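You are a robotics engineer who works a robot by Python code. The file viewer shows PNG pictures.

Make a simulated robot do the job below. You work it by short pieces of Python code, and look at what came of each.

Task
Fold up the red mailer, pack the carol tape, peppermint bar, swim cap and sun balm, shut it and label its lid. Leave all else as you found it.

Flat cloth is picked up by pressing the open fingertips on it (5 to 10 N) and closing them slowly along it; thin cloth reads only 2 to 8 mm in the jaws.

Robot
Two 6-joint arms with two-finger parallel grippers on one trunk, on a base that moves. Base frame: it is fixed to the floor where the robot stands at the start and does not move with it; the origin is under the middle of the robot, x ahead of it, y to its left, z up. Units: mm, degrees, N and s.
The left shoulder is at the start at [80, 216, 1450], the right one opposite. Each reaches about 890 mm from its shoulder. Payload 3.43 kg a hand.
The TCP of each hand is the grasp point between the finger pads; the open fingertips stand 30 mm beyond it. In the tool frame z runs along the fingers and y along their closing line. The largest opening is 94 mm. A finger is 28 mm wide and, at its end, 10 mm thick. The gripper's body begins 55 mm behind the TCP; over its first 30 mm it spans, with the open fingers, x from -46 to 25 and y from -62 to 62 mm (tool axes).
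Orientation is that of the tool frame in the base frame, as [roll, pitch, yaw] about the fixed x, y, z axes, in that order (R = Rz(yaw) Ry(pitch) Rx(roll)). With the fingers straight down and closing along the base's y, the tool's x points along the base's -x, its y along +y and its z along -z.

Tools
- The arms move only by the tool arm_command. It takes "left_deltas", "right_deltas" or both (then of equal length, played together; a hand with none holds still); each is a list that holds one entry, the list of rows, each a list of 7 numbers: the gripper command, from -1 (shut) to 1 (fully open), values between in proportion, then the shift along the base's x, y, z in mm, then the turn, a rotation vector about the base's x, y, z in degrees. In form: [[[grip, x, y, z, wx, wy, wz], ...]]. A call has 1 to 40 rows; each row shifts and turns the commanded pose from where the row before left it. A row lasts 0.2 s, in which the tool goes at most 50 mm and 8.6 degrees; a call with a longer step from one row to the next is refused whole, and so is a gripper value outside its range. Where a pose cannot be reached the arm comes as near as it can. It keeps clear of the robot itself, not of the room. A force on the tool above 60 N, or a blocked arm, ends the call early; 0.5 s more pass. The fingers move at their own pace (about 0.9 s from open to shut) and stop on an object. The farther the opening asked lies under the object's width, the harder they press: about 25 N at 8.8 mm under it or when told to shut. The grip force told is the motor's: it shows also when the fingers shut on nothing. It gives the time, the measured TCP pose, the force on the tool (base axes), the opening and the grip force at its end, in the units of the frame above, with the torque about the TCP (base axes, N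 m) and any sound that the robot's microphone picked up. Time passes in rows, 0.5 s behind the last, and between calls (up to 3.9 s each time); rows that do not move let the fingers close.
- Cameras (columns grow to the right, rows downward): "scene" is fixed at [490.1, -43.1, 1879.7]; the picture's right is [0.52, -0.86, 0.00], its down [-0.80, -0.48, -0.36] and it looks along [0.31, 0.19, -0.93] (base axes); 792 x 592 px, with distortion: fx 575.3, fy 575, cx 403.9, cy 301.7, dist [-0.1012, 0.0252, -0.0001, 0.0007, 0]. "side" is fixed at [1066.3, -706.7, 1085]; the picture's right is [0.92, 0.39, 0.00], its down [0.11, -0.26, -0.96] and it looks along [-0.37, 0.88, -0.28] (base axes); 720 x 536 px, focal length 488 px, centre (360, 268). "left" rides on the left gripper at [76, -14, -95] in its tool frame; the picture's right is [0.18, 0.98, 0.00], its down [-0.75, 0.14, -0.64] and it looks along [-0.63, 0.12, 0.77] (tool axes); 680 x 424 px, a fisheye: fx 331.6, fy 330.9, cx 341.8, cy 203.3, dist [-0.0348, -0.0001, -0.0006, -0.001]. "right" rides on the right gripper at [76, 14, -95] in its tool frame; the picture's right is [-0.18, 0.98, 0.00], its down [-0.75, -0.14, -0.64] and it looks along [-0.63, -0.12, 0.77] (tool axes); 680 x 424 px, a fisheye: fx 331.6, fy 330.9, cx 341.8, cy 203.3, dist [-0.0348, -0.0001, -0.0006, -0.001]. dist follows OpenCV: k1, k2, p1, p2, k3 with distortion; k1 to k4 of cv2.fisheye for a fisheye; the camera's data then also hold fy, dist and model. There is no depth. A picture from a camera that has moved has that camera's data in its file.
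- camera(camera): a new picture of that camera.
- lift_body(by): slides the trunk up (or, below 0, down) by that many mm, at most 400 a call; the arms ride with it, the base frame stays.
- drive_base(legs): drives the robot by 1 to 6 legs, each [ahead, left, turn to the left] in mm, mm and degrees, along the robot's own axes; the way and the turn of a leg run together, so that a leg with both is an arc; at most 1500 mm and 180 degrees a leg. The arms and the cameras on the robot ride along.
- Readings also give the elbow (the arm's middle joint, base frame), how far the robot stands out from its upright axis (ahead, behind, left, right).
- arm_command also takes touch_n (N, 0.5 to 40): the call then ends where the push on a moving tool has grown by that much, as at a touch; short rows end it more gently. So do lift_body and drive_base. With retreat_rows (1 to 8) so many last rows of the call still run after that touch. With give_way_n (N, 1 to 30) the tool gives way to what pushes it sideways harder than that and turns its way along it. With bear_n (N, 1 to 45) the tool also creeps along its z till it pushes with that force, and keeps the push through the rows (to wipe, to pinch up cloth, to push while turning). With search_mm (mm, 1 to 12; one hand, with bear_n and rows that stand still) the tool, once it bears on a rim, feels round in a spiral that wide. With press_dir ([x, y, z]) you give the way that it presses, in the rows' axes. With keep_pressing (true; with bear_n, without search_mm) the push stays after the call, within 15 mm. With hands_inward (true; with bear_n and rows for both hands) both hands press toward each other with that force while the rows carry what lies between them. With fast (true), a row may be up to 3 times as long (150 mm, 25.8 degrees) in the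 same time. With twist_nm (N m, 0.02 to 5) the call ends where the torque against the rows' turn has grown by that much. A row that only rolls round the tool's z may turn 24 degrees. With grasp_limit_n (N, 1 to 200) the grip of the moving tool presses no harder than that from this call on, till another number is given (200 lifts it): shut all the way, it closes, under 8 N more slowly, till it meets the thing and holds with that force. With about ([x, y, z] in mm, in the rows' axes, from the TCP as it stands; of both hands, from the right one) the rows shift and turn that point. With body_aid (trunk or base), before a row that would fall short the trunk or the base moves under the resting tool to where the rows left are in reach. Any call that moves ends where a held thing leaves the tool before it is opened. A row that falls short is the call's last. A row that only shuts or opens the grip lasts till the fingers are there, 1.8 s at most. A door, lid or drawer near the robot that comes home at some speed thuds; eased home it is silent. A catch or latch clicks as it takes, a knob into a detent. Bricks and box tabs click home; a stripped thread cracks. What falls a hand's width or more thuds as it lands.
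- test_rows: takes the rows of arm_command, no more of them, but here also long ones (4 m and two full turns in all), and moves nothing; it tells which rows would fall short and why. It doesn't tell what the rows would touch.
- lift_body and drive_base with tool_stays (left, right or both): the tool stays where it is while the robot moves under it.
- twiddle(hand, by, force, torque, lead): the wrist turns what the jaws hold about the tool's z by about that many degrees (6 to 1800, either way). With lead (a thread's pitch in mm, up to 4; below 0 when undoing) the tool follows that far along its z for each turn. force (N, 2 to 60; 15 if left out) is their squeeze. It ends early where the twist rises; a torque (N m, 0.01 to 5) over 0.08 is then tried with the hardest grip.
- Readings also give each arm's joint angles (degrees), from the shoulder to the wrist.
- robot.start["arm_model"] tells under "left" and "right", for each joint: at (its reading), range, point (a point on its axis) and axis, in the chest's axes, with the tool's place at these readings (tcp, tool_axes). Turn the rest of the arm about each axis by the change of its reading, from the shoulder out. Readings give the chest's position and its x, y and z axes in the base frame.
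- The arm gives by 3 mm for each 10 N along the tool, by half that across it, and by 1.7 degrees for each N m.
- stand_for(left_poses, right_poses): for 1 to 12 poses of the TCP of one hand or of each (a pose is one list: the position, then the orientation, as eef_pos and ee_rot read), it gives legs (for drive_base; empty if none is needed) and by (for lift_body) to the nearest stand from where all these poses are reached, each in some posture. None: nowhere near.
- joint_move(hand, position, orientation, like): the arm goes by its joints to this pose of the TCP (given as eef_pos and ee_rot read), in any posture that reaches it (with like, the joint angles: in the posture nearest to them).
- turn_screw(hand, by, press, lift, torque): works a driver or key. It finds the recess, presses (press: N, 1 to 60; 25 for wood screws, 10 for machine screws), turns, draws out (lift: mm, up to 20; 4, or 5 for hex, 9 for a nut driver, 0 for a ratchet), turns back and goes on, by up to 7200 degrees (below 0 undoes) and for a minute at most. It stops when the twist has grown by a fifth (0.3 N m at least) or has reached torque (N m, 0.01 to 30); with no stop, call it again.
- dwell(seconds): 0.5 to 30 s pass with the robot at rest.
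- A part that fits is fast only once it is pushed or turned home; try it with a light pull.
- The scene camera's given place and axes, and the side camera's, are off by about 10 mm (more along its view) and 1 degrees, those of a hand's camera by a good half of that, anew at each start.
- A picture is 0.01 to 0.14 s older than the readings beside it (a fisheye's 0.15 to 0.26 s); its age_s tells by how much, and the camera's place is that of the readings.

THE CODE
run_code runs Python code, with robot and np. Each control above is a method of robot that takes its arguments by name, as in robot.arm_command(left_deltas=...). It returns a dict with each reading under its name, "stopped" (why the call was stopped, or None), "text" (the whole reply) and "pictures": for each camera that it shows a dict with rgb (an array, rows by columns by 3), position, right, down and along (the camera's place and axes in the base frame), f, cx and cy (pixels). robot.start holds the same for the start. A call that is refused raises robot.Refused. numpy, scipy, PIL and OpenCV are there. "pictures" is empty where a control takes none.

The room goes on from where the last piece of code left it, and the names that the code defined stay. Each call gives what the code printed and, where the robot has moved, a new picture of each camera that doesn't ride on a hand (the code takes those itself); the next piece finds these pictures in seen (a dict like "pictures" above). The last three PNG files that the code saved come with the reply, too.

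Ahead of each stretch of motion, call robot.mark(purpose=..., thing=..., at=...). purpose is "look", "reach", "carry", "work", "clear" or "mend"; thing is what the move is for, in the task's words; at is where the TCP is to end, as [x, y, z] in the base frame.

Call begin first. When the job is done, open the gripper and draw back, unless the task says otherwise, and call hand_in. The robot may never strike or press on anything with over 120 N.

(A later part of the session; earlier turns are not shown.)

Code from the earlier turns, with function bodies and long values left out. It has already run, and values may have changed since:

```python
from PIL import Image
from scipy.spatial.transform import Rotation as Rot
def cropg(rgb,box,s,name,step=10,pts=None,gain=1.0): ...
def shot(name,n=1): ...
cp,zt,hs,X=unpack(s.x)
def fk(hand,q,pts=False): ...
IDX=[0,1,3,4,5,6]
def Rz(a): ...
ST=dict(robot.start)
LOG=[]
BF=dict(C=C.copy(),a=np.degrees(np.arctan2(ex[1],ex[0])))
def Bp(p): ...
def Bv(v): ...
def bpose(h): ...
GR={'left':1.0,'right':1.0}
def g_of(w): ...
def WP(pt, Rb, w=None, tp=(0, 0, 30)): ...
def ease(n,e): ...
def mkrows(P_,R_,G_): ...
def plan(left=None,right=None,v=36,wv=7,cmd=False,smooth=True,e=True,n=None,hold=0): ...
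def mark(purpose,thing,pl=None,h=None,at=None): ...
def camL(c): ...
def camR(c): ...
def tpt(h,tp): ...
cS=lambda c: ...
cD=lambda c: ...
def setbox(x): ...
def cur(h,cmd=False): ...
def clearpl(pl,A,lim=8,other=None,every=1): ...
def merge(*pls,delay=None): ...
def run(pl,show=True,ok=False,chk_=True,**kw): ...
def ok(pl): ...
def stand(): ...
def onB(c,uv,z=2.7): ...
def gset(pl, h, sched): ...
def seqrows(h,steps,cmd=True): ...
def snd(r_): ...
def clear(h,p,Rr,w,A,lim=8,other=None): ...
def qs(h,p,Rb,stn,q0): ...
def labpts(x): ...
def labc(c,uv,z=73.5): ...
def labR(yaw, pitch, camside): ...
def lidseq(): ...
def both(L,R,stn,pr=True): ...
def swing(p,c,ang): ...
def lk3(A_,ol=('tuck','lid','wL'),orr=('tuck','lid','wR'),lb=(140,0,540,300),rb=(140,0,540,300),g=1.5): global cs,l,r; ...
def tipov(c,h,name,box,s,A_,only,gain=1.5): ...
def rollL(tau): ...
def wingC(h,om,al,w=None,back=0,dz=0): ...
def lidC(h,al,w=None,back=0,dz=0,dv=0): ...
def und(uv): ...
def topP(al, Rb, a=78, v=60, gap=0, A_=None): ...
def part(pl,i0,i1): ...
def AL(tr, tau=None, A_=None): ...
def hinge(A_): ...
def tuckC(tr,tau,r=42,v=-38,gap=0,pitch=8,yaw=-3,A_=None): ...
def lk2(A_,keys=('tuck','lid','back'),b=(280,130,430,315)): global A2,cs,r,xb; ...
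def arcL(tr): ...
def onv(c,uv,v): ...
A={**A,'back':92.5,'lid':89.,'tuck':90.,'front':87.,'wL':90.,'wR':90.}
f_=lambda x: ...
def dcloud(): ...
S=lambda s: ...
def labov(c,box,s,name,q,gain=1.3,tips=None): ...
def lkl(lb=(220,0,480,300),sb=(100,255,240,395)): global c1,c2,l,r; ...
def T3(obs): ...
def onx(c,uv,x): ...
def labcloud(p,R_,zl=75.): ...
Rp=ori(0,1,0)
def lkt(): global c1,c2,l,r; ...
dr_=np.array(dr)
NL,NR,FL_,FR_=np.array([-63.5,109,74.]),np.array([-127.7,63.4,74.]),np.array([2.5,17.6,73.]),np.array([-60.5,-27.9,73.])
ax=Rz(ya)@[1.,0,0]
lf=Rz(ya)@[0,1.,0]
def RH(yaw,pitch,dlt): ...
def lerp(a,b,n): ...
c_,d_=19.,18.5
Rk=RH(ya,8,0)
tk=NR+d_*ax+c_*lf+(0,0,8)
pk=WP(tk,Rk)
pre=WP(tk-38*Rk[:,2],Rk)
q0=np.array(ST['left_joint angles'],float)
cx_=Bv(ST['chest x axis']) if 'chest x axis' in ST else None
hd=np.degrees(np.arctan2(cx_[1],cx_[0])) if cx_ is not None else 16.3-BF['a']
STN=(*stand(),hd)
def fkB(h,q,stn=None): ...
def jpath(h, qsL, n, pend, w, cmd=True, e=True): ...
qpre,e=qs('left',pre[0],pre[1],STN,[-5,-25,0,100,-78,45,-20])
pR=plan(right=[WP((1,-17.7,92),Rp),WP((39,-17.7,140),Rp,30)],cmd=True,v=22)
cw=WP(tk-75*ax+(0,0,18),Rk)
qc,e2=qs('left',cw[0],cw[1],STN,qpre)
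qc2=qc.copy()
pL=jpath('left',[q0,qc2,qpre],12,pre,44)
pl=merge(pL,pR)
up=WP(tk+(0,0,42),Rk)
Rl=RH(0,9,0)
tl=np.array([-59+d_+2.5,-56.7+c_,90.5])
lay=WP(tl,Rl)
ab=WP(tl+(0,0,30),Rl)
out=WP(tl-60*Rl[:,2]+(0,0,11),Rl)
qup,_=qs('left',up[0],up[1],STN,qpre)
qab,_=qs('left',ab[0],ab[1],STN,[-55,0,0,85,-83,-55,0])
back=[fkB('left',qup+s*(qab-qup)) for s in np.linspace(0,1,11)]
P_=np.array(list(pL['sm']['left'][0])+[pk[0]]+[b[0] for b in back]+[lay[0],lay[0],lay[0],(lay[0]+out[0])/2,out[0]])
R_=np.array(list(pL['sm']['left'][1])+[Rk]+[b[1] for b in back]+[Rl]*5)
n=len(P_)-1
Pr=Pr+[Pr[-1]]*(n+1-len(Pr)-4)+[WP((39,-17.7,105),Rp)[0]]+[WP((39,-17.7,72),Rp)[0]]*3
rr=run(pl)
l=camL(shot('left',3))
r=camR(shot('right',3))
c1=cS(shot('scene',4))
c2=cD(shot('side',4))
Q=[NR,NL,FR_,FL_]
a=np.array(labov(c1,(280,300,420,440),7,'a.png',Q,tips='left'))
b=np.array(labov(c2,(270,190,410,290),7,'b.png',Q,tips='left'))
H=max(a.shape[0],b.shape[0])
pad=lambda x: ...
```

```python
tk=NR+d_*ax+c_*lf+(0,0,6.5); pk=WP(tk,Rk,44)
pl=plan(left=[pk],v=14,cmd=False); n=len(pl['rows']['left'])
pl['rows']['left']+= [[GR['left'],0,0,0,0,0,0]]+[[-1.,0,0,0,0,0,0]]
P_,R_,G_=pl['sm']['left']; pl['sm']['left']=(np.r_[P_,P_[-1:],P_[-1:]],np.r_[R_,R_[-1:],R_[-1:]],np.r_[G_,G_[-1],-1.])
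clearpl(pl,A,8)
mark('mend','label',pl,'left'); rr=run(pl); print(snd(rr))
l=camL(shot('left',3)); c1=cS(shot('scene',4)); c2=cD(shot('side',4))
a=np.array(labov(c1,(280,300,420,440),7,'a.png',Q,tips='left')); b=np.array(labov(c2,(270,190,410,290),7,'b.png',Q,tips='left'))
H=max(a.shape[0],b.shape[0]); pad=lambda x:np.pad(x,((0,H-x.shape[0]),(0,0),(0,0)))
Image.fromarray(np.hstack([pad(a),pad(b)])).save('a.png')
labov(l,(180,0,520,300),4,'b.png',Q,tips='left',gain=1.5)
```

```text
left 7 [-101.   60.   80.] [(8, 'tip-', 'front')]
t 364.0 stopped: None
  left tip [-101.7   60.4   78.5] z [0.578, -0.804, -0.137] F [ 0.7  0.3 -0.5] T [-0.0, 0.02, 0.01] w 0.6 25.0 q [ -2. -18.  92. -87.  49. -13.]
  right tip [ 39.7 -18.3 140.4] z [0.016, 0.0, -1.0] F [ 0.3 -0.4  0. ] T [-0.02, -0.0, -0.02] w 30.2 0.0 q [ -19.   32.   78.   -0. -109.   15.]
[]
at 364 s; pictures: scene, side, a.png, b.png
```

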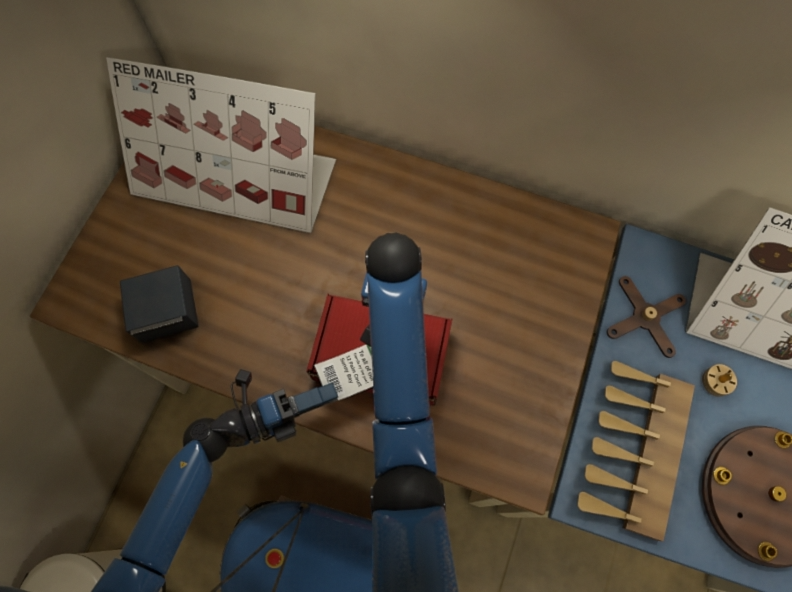

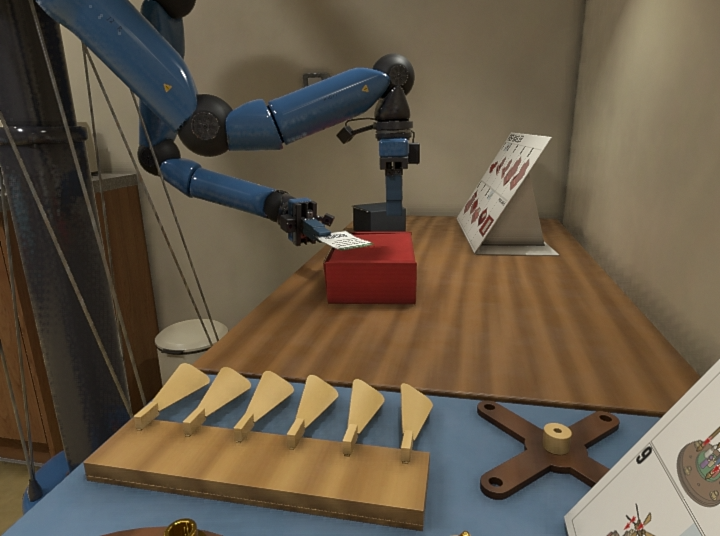

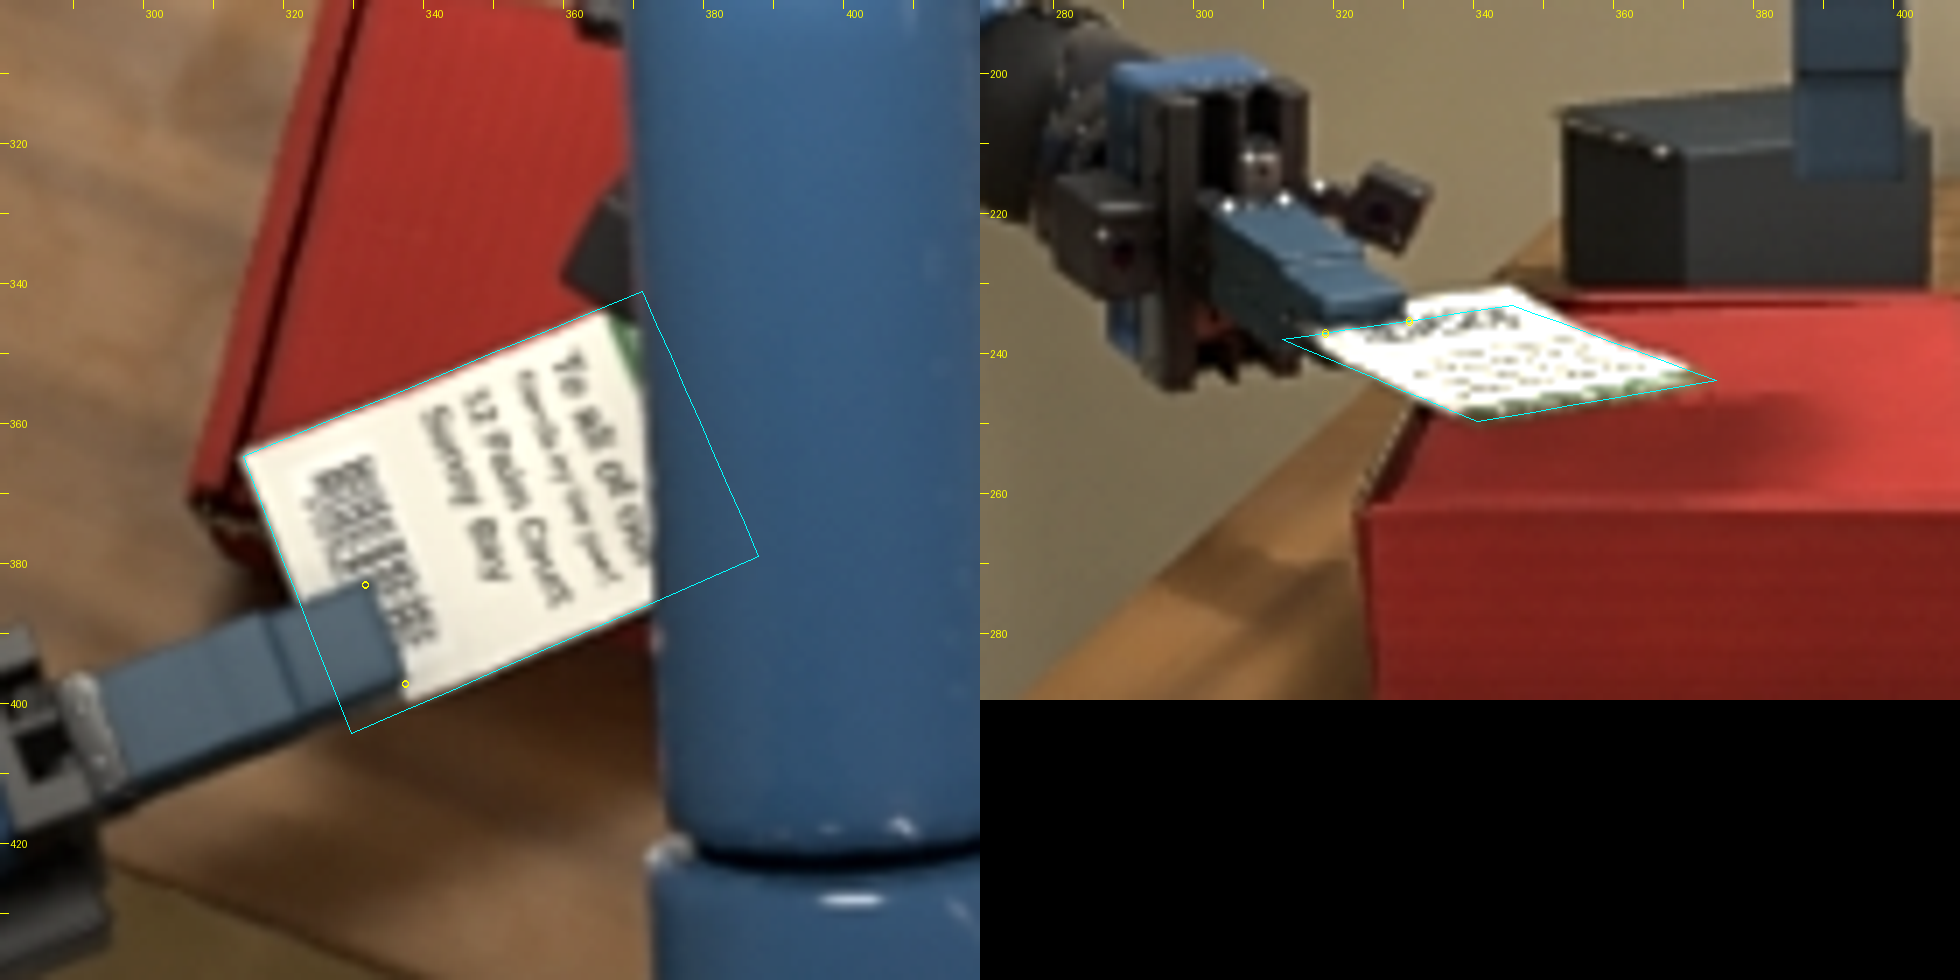

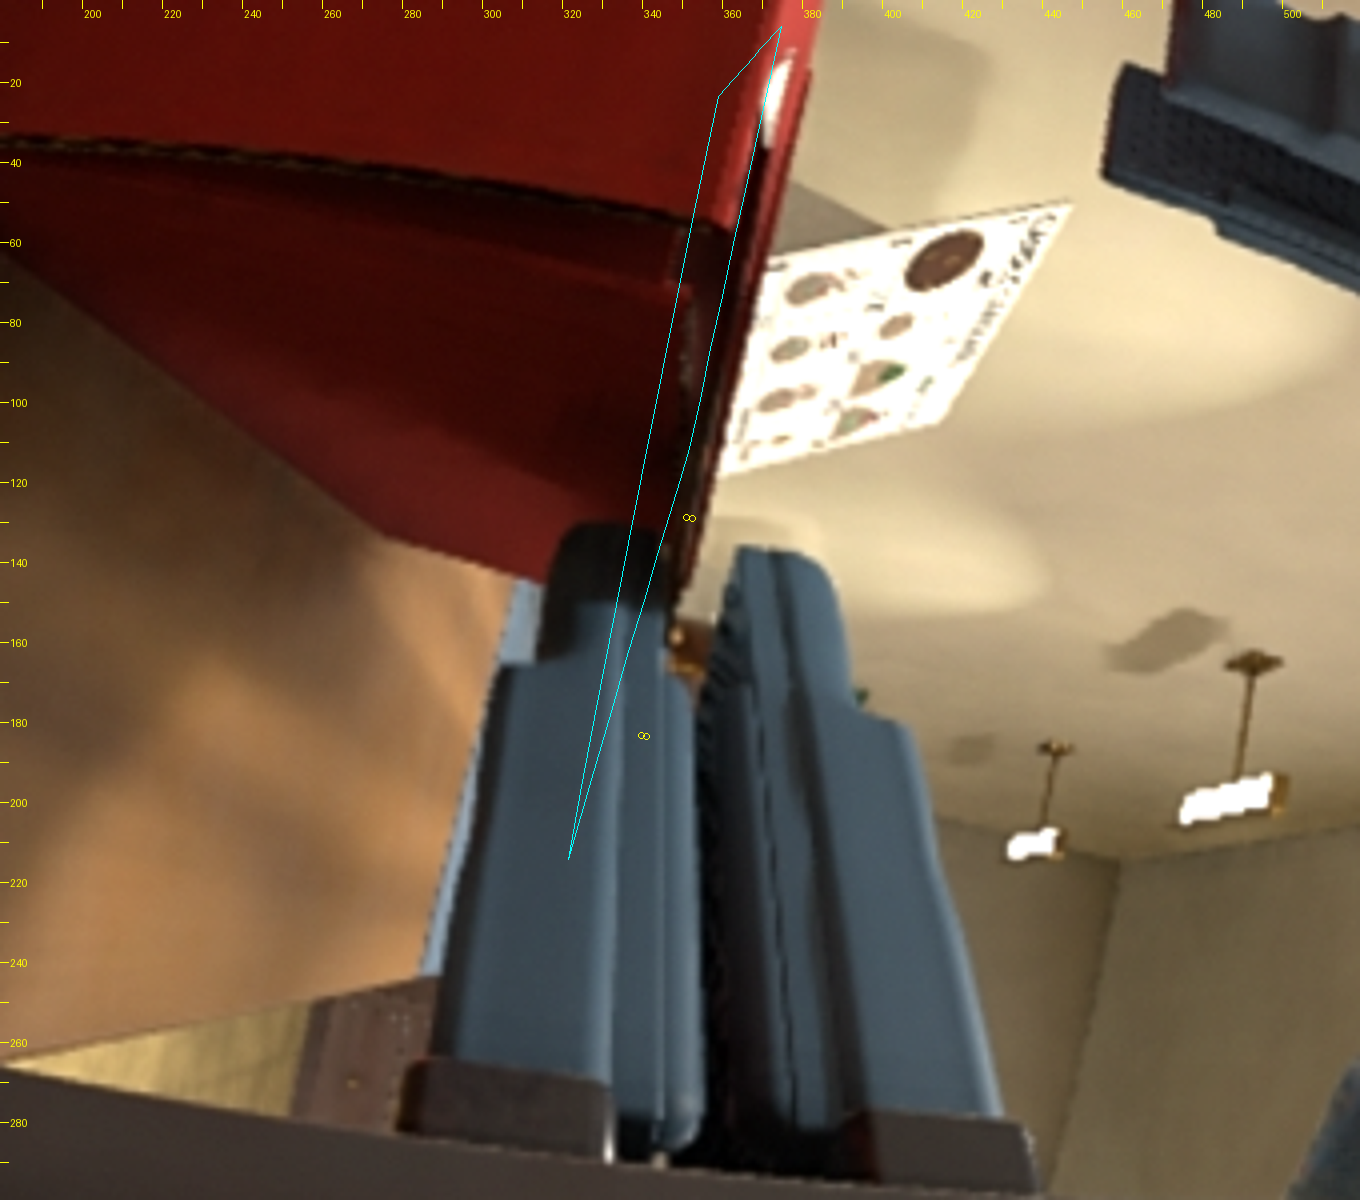

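```python
up=WP(tk+(0,0,40),Rk,0)
pl=seqrows('left',[(up,5)]); 
for rw in pl['rows']['left']: rw[0]=-1.
mark('mend','label',pl,'left'); rr=run(pl,touch_n=3); print(snd(rr))
l=camL(shot('left',3)); r=camR(shot('right',3)); c1=cS(shot('scene',4)); c2=cD(shot('side',4))
a=np.array(labov(c1,(280,300,420,440),7,'a.png',Q,tips='left')); b=np.array(labov(c2,(270,180,410,290),7,'b.png',Q,tips='left'))
H=max(a.shape[0],b.shape[0]); pad=lambda x:np.pad(x,((0,H-x.shape[0]),(0,0),(0,0)))
Image.fromarray(np.hstack([pad(a),pad(b)])).save('a.png')
labov(l,(180,0,520,300),4,'b.png',Q,tips='left',gain=1.5)
```

```text
t 366.1 stopped: None
  left tip [-100.3   60.7  117.8] z [0.581, -0.802, -0.141] F [-0.7  0.  -2.2] T [0.05, 0.15, 0.01] w 0.6 25.4 q [ -2. -20. 101. -94.  49.  -4.]
  right tip [ 39.9 -18.2 140.3] z [0.016, 0.0, -1.0] F [-0.5  0.7  0.4] T [-0.02, -0.0, -0.01] w 30.2 0.0 q [ -19.   32.   78.   -0. -109.   15.]
[]
at 366 s; pictures: scene, side, a.png, b.png
```

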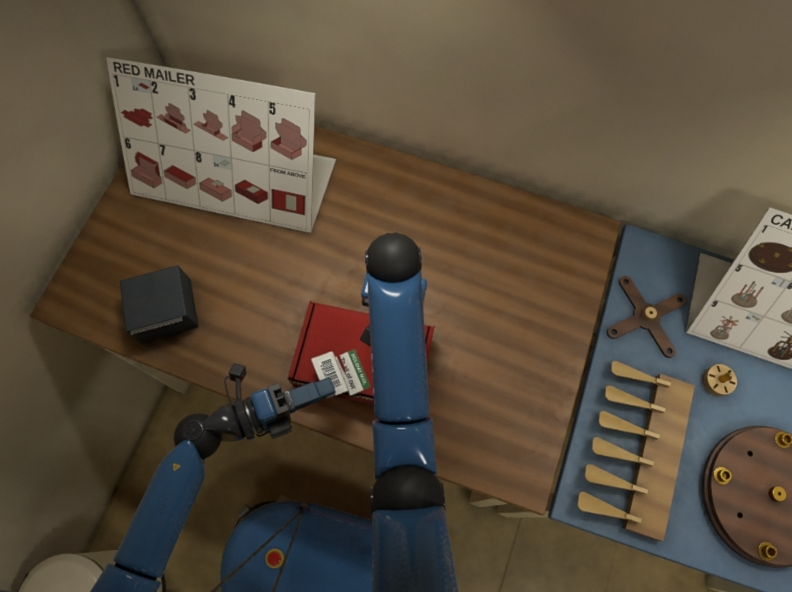

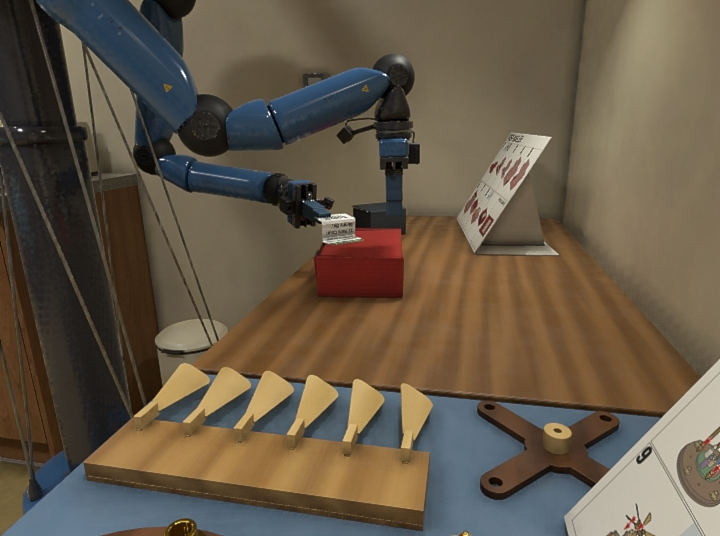

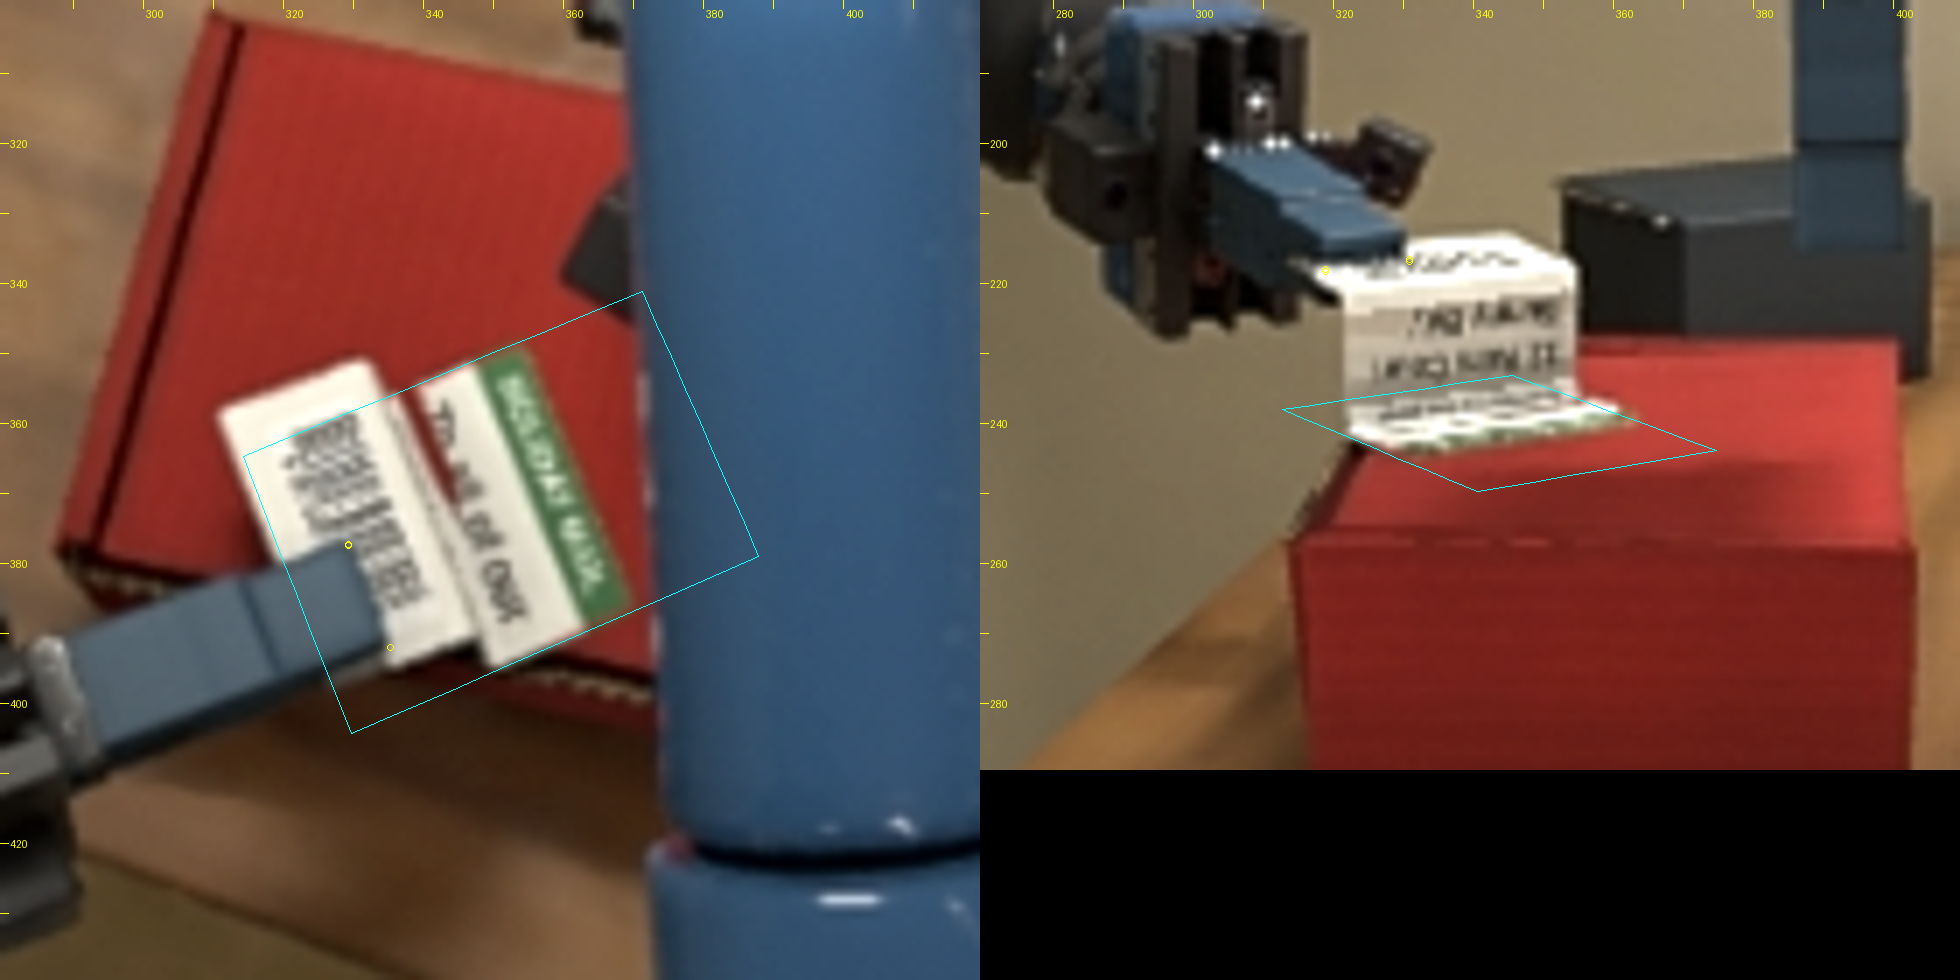

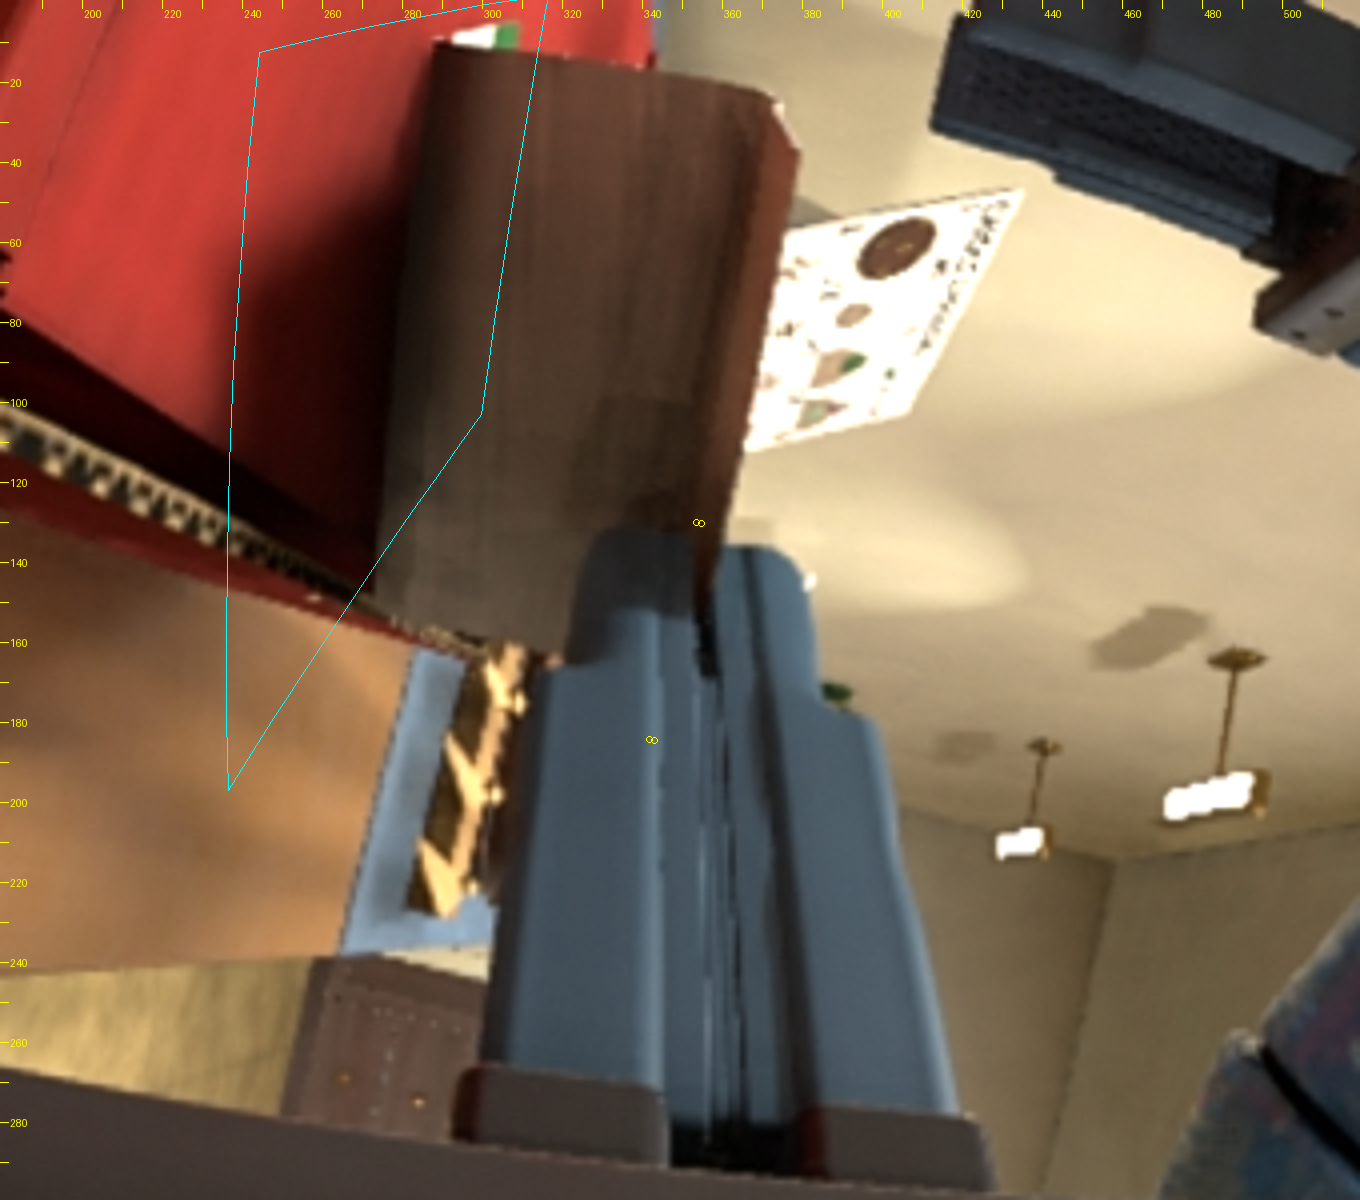

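```python
def lb(e):
    out=[]
    for h in('left','right'):
        p=Bp(e[h+'_eef_pos']); R_=Rz(-BF['a'])@Rot.from_euler('xyz',e[h+'_ee_rot'],degrees=True).as_matrix()
        out.append(f"{h[0]} {(p+30*R_[:,2]).round(0)} F{Bv(e.get(h+'_mean force',e[h+'_ft_force'])).round(1)} w{e[h+'_grip_width']}")
    return out
print(list(LOG[-1]))
for e in LOG[-22:]:
    try: print(e.get('time',e.get('t')),e['stopped'],*lb(e),snd(e))
    except Exception as ex: print('x',ex)
print(LOG[-1]['text'])
cropg(r['rgb'],(0,0,680,424),2.5,'c.png',step=20,gain=1.1); cropg(l['rgb'],(0,0,680,424),2.5,'b.png',step=20,gain=1.4)
a=np.array(cropg(c1['rgb'],(275,290,445,420),6,'a.png',gain=1.3)); b=np.array(cropg(c2['rgb'],(300,200,420,305),7.5,'a.png',gain=1.3))
H=max(a.shape[0],b.shape[0]); Image.fromarray(np.hstack([pad(a),pad(b)])).save('a.png')
```

```text
['stopped', 'text', 't', 'left_eef_pos', 'left_ee_rot', 'left_ft_force', 'left_wrist_torque', 'left_grip_width', 'left_grip_force', 'left_joint angles', 'left_elbow', 'right_eef_pos', 'right_ee_rot', 'right_ft_force', 'right_wrist_torque', 'right_grip_width', 'right_grip_force', 'right_joint angles', 'right_elbow', "left joints allow a turn about the tool's z of", 'trunk travel left (down, up)', 'robot x, y, heading', 'stands out', 'chest position', 'chest axes']
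313.7 None l [  8. 105. 138.] F[ 0.3 -0.8  2.6] w6.5 r [  -4. -102.  137.] F[ 0.7  0.4 -1.4] w6.5 []
315.4 None l [-60. 118. 144.] F[-0.6  0.2 -0.3] w33.7 r [  -4. -102.  137.] F[-0.7  1.2  2.6] w6.8 []
318.4 None l [ 55.  59. 141.] F[ 0.1 -0.7  0.6] w0.0 r [  -4. -102.  137.] F[0.3 0.9 1.8] w6.8 []
320.2 stopped in row 6 (left hand): the force on the tool changed by as much as was asked; the commanded pose now lies on the row's line, as far along as the tool got l [ 48.  58. 136.] F[-0.1  0.1  0.4] w0.0 r [  -4. -102.  137.] F[-0.4 -0.3  1.7] w6.8 []
323.7 None l [ 33.  58. 122.] F[0.8 0.  6. ] w0.0 r [-89. -37. 169.] F[0.  0.2 0.2] w0.0 []
326.5 None l [ 28.  58. 118.] F[1.  0.1 3.3] w0.0 r [-66. -37. 129.] F[-3.  -1.8  1.2] w0.0 []
328.9 None l [ 21.  57. 104.] F[ 2.2 -0.3  2.9] w0.0 r [-70. -37.  96.] F[-3.1 -0.3  0.6] w0.0 []
332.2 None l [18. 59. 80.] F[ 0.7 -0.3  3.4] w0.0 r [   8. -150.  129.] F[-0.1  0.1  0.1] w0.0 []
333.8 None l [18. 58. 79.] F[ 0.5 -0.   9.1] w0.0 r [   7. -150.  129.] F[-0.1  0.  -0.1] w0.0 []
335.3 None l [15. 63. 96.] F[-0.1 -0.2  0. ] w0.0 r [   8. -150.  128.] F[-0.   0.5  0.1] w0.0 []
339.3 None l [-98. 401.  73.] F[-0.4  0.7 -1. ] w26.0 r [   8. -150.  128.] F[-0.2 -0.2  0.5] w0.0 []
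341.5 None l [-62. 419.  75.] F[-0.1 -0.3  0.3] w26.0 r [   8. -150.  128.] F[0.  0.3 0. ] w0.0 []
342.7 None l [-61. 419.  76.] F[-0.3  0.2  1.8] w0.5 r [   8. -150.  128.] F[-0.1  0.  -0.1] w0.0 []
344.5 None l [-79. 410.  90.] F[ 0.2  0.1 -0.2] w0.5 r [   8. -150.  128.] F[-0.3 -0.2  0.4] w0.0 []
348.0 None l [-43. -19. 173.] F[-0.2  0.   0.2] w0.5 r [   8. -150.  128.] F[ 0.  -0.4  0.2] w0.0 []
350.9 None l [-35. -17.  90.] F[ 0.2 -0.2 -0.2] w0.5 r [ 36. -18.  90.] F[ 0.3 -0.7 -0.1] w30.1 []
352.6 None l [-35. -17.  90.] F[ 2.4  0.1 -1.1] w0.5 r [ 39. -18.  76.] F[-2.3 -0.6  7.6] w30.1 []
354.3 None l [-35. -17.  90.] F[ 0.   0.3 -0.2] w0.5 r [  3. -17.  98.] F[-0.2  0.2 -0.1] w30.2 []
358.5 None l [-122.  189.  161.] F[-0.3  0.   0.3] w80.0 r [  1. -18.  74.] F[-1.  -1.7  6.1] w30.2 []
362.0 None l [-122.   89.   89.] F[-1.4  0.7  0.3] w44.5 r [ 40. -18. 140.] F[-0.7 -0.7  0.5] w30.2 []
364.0 None l [-102.   60.   78.] F[-0.  -0.4 -0.2] w0.6 r [ 40. -18. 140.] F[ 0.1 -0.4  0. ] w30.2 []
366.1 None l [-100.   61.  118.] F[-0.7  0.  -2.2] w0.6 r [ 40. -18. 140.] F[-0.5  0.7  0.4] w30.2 []
t: 366.1
left_eef_pos: [587.0, 176.2, 901.5]
left_ee_rot: [98.1, 0.4, 55.5]
left_ft_force: [-0.7, -0.2, -2.2]
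left_wrist_torque: [0.0, 0.16, 0.01]
left_grip_width: 0.6
left_grip_force: 25.4
left_joint angles: [-1.7, -19.6, 0.0, 101.2, -93.5, 48.8, -3.7]
left_elbow: [119.5, 214.9, 1015.9]
right_eef_pos: [769.5, 131.6, 949.8]
right_ee_rot: [180.0, 0.9, -160.3]
right_ft_force: [-0.7, 0.5, 0.4]
right_wrist_torque: [-0.02, -0.01, -0.01]
right_grip_width: 30.2
right_grip_force: 0.0
right_joint angles: [-18.8, 32.5, 0.0, 77.5, -0.3, -109.0, 15.4]
right_elbow: [509.8, -50.3, 1081.9]
left joints allow a turn about the tool's z of: [160.0, -170.0]
trunk travel left (down, up): [-699.0, 141.0]
robot x, y, heading: [188.3, 7.1, 16.3]
stands out: [638.0, 378.0, 369.0, 370.0]
chest position: [190.8, 5.5, 1366.9]
chest axes: [[0.9594, 0.2821, -0.0004], [-0.2821, 0.9594, -0.0001], [0.0004, 0.0002, 1.0]]
at 366 s; pictures: c.png, b.png, a.png
```

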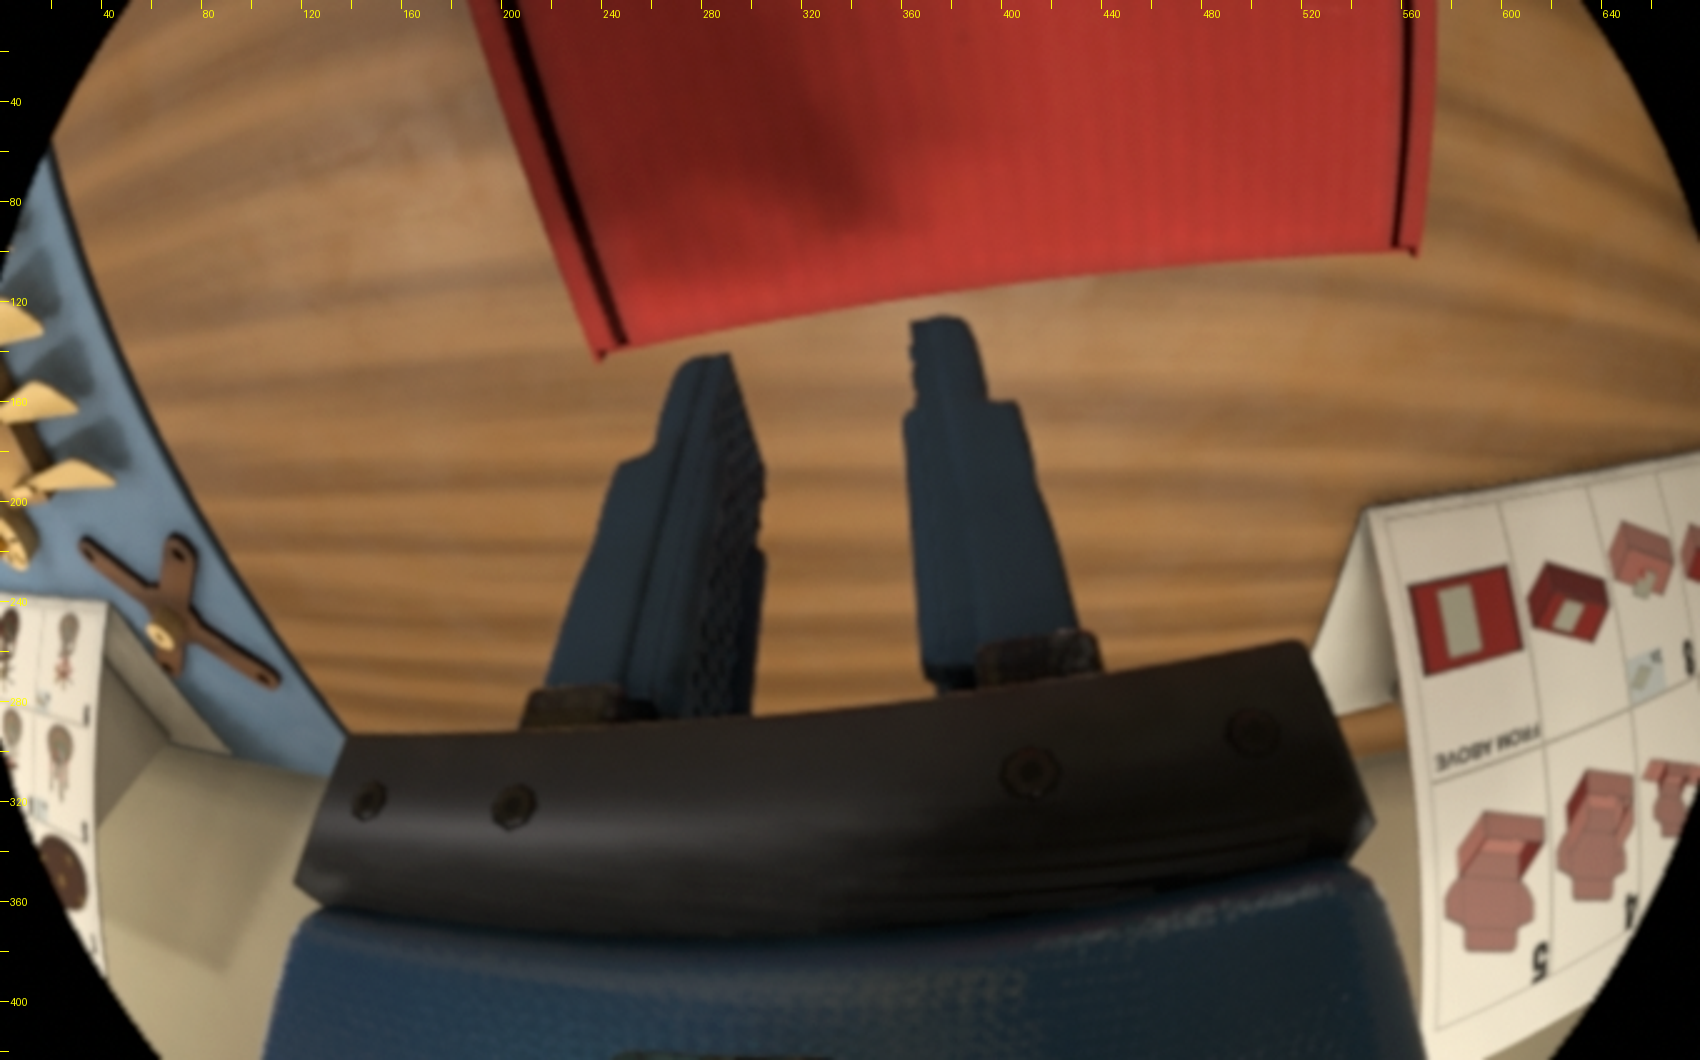

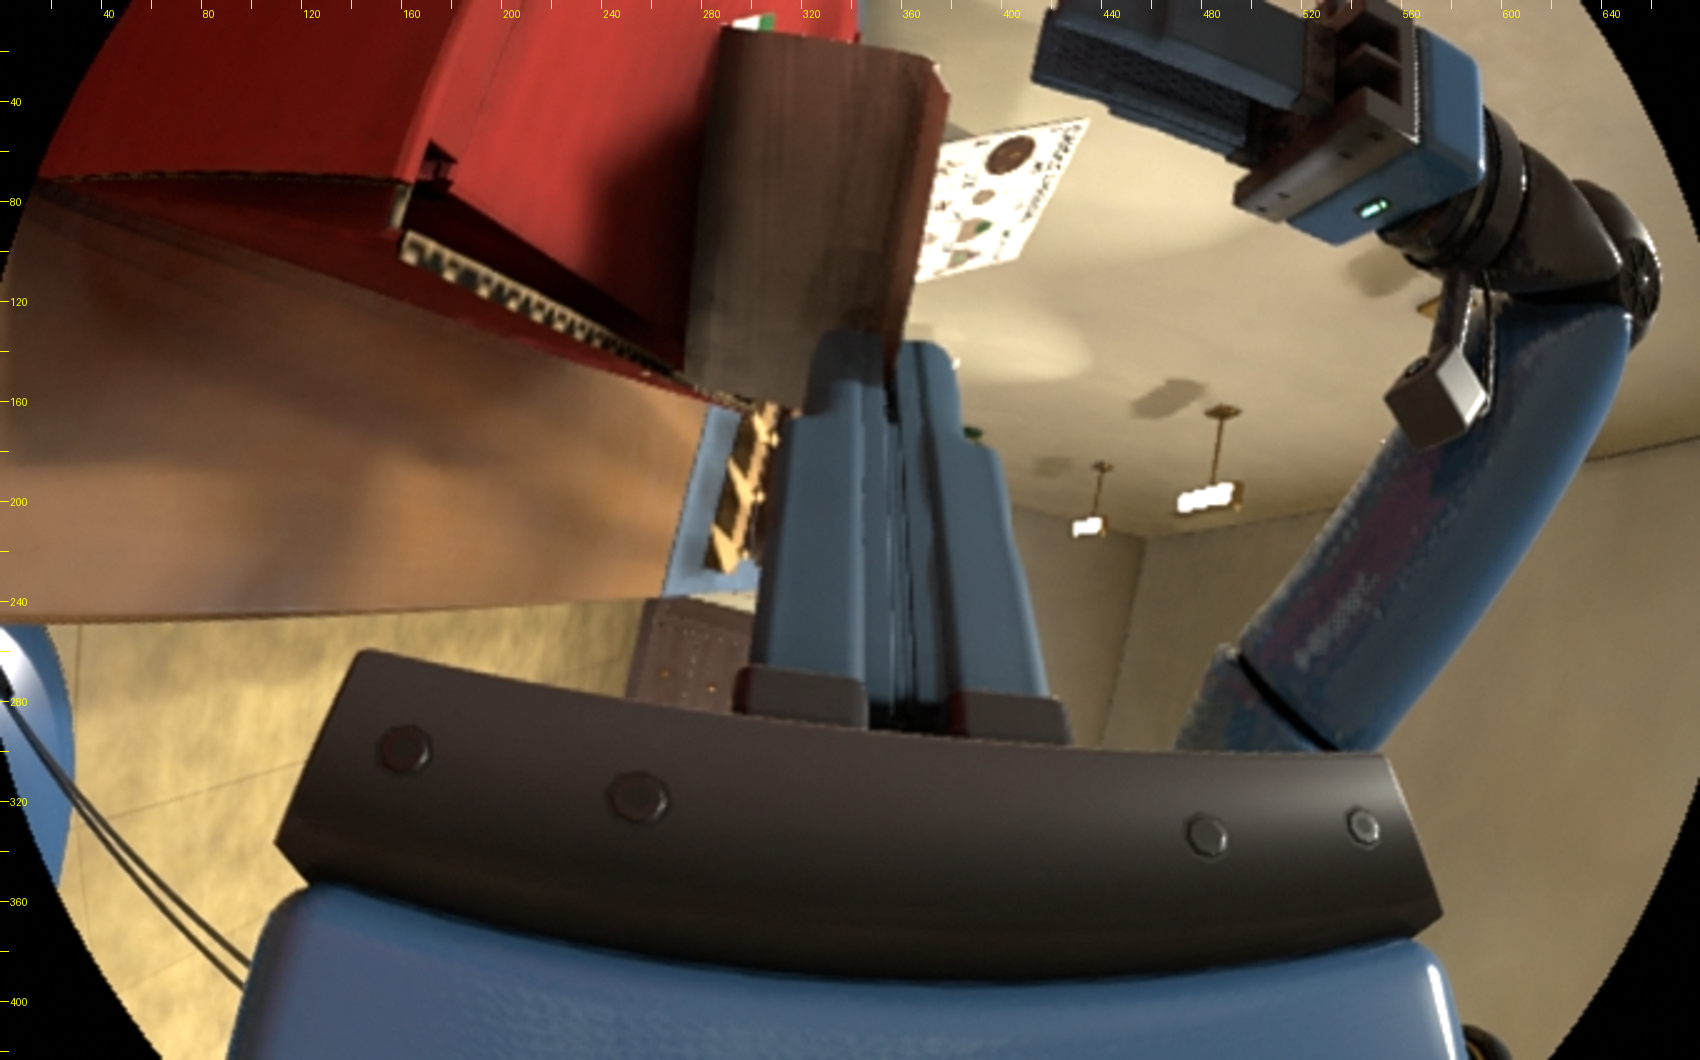

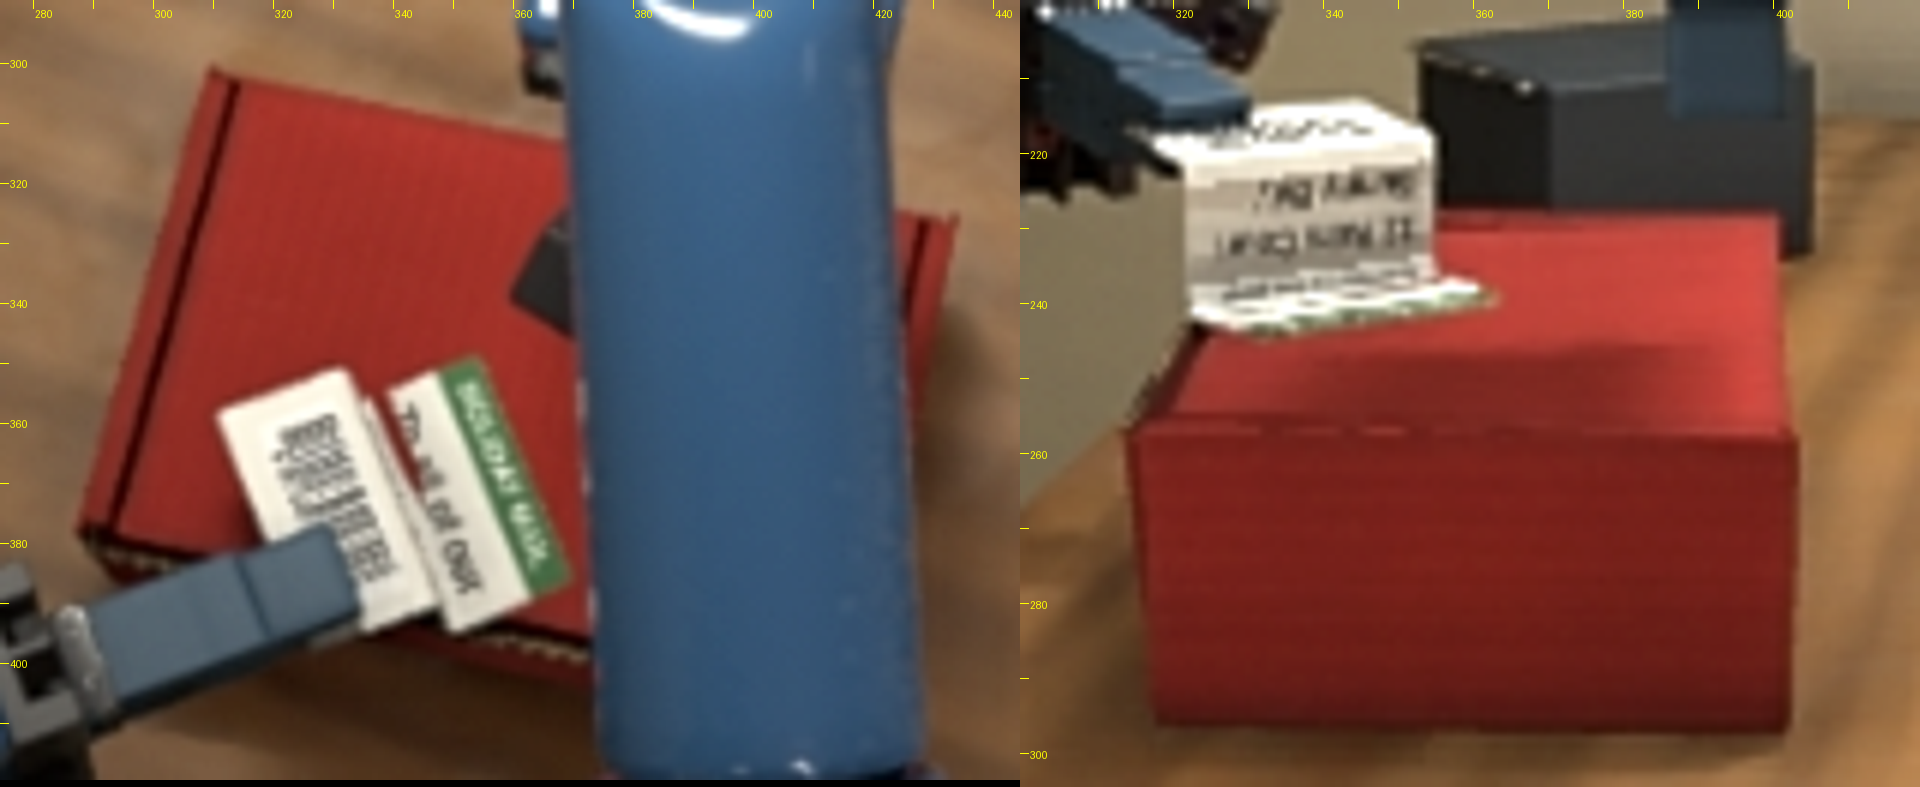

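```python
old=[onB(r,np.array(p)-dr_*.7,76) for p in[(214.5,175),(532,130)]]; new=[onB(r,np.array(p)-dr_*.7,76) for p in[(238.5,143.5),(566,102)]]
print(np.round(old,1),np.round(new,1))
ang=lambda P:np.degrees(np.arctan2(*(P[1]-P[0])[[1,0]])); print(ang(old),ang(new),np.mean(new,0)-np.mean(old,0))
print('FL top',T3([(c1,(287.5,377.5)),(c2,(330,227.5))]),onB(c1,(287.5,377.5),77).round(1),'BL',T3([(c1,(309.5,301)),(c2,(400.5,228))]),'BR',T3([(c1,(434,325.5)),(c2,(403,257.5))]))
print('far leaf: FL',T3([(c1,(353.5,349)),(c2,(363.5,239.3))]),'FR',T3([(c1,(369.3,386)),(c2,(330,244.8))]),'hinge R',T3([(c1,(349.3,395)),(c2,(322,241))]))
print('hinge1 L',T3([(c1,(331.5,351)),(c2,(354.5,217.5))]),'NL',T3([(c1,(310.5,358.5)),(c2,(345,213))]))
```

```text
[[  76.8 -115.2   76. ]
 [  75.9  122.9   76. ]] [[ 55.3 -87.1  76. ]
 [ 53.7 152.1  76. ]]
90.20681976506 90.40467276689529 [-21.9  28.7   0. ]
FL top (array([-99.8, 148.8,  78.4]), [[-0.1, 1.2], [1.0, -0.2]]) [-97.4 149.6  77. ] BL (array([ 54.5, 149.7,  75.9]), [[0.0, -0.4], [-0.3, 0.1]]) BR (array([ 55.9, -89.7,  75.3]), [[-0.0, 0.1], [0.1, -0.0]])
far leaf: FL (array([-20.4,  45.7,  75.7]), [[-0.0, 0.4], [0.4, -0.1]]) FR (array([-82.3,   1.5,  75.6]), [[-0.0, 0.9], [0.9, -0.2]]) hinge R (array([-104. ,   33.1,   75. ]), [[-0.0, -0.0], [0.0, 0.0]])
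hinge1 L (array([-41.2,  77.6, 114. ]), [[0.0, -0.1], [-0.1, 0.0]]) NL (array([-63.5, 109.5, 117.7]), [[-0.0, 0.0], [0.1, 0.0]])
at 366 s; pictures: none, as the robot has not moved
```

```python
x_=BF['x'].copy(); sh=Rz(x_[2])@[-21.9,28.7,0]; setbox([x_[0]+sh[0],x_[1]+sh[1],x_[2]+0.2]); print(BF)
STN=(*stand(),16.4-BF['a']); print(STN,tpt('left',(0,0,30)).round(1),tpt('right',(0,0,30)).round(1))
print('far leaf',T3([(c1,(353.5,349)),(c2,(363.5,239.3))])[0],T3([(c1,(369.3,386)),(c2,(330,244.8))])[0])
pl=plan(right=[WP((-10,-31,104),Rp,0),WP((-21,-28,84),Rp,0)],v=30,cmd=True); gset(pl,'right',[(0,0)])
clearpl(pl,A,25)
mark('mend','label',at=WP((-21,-28,73),Rp)[0]); rr=run(pl)
l=camL(shot('left',2)); r=camR(shot('right',2)); cropg(r['rgb'],(100,0,580,300),3,'c.png',step=20,gain=1.1)
```

```text
{'C': array([696.1, 155.3, 779.5]), 'a': np.float64(19.709251383944117), 'x': array([-29.5, -13.5,   8.1])}
(np.float64(-526.1936644581895), np.float64(29.33041077603531), np.float64(1367.2607034557282), np.float64(-3.309251383944119)) [-78.3  32.3 117.8] [ 61.6 -47.1 140.3]
far leaf [ 1.5 17.  75.7] [-60.5 -27.   75.6]
right 4 [-17. -29.  93.] [(17, 'tip+', 'lid')]
right 5 [-21. -28.  84.] [(8, 'tip+', 'lid')]
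t 367.6 stopped: None
  left tip [-78.3  32.3 118. ] z [0.578, -0.804, -0.141] F [ 0.1 -0.4 -1.3] T [0.04, 0.12, 0.04] w 0.6 25.7 q [ -2. -20. 101. -93.  49.  -4.]
  right tip [-21.4 -27.6  85. ] z [0.014, -0.0, -1.0] F [-0.   0.2 -0.7] T [0.02, -0.02, 0.0] w 0.0 19.9 q [ -24.   19.   89.   -0. -107.   20.]
at 368 s; pictures: scene, side, c.png
```

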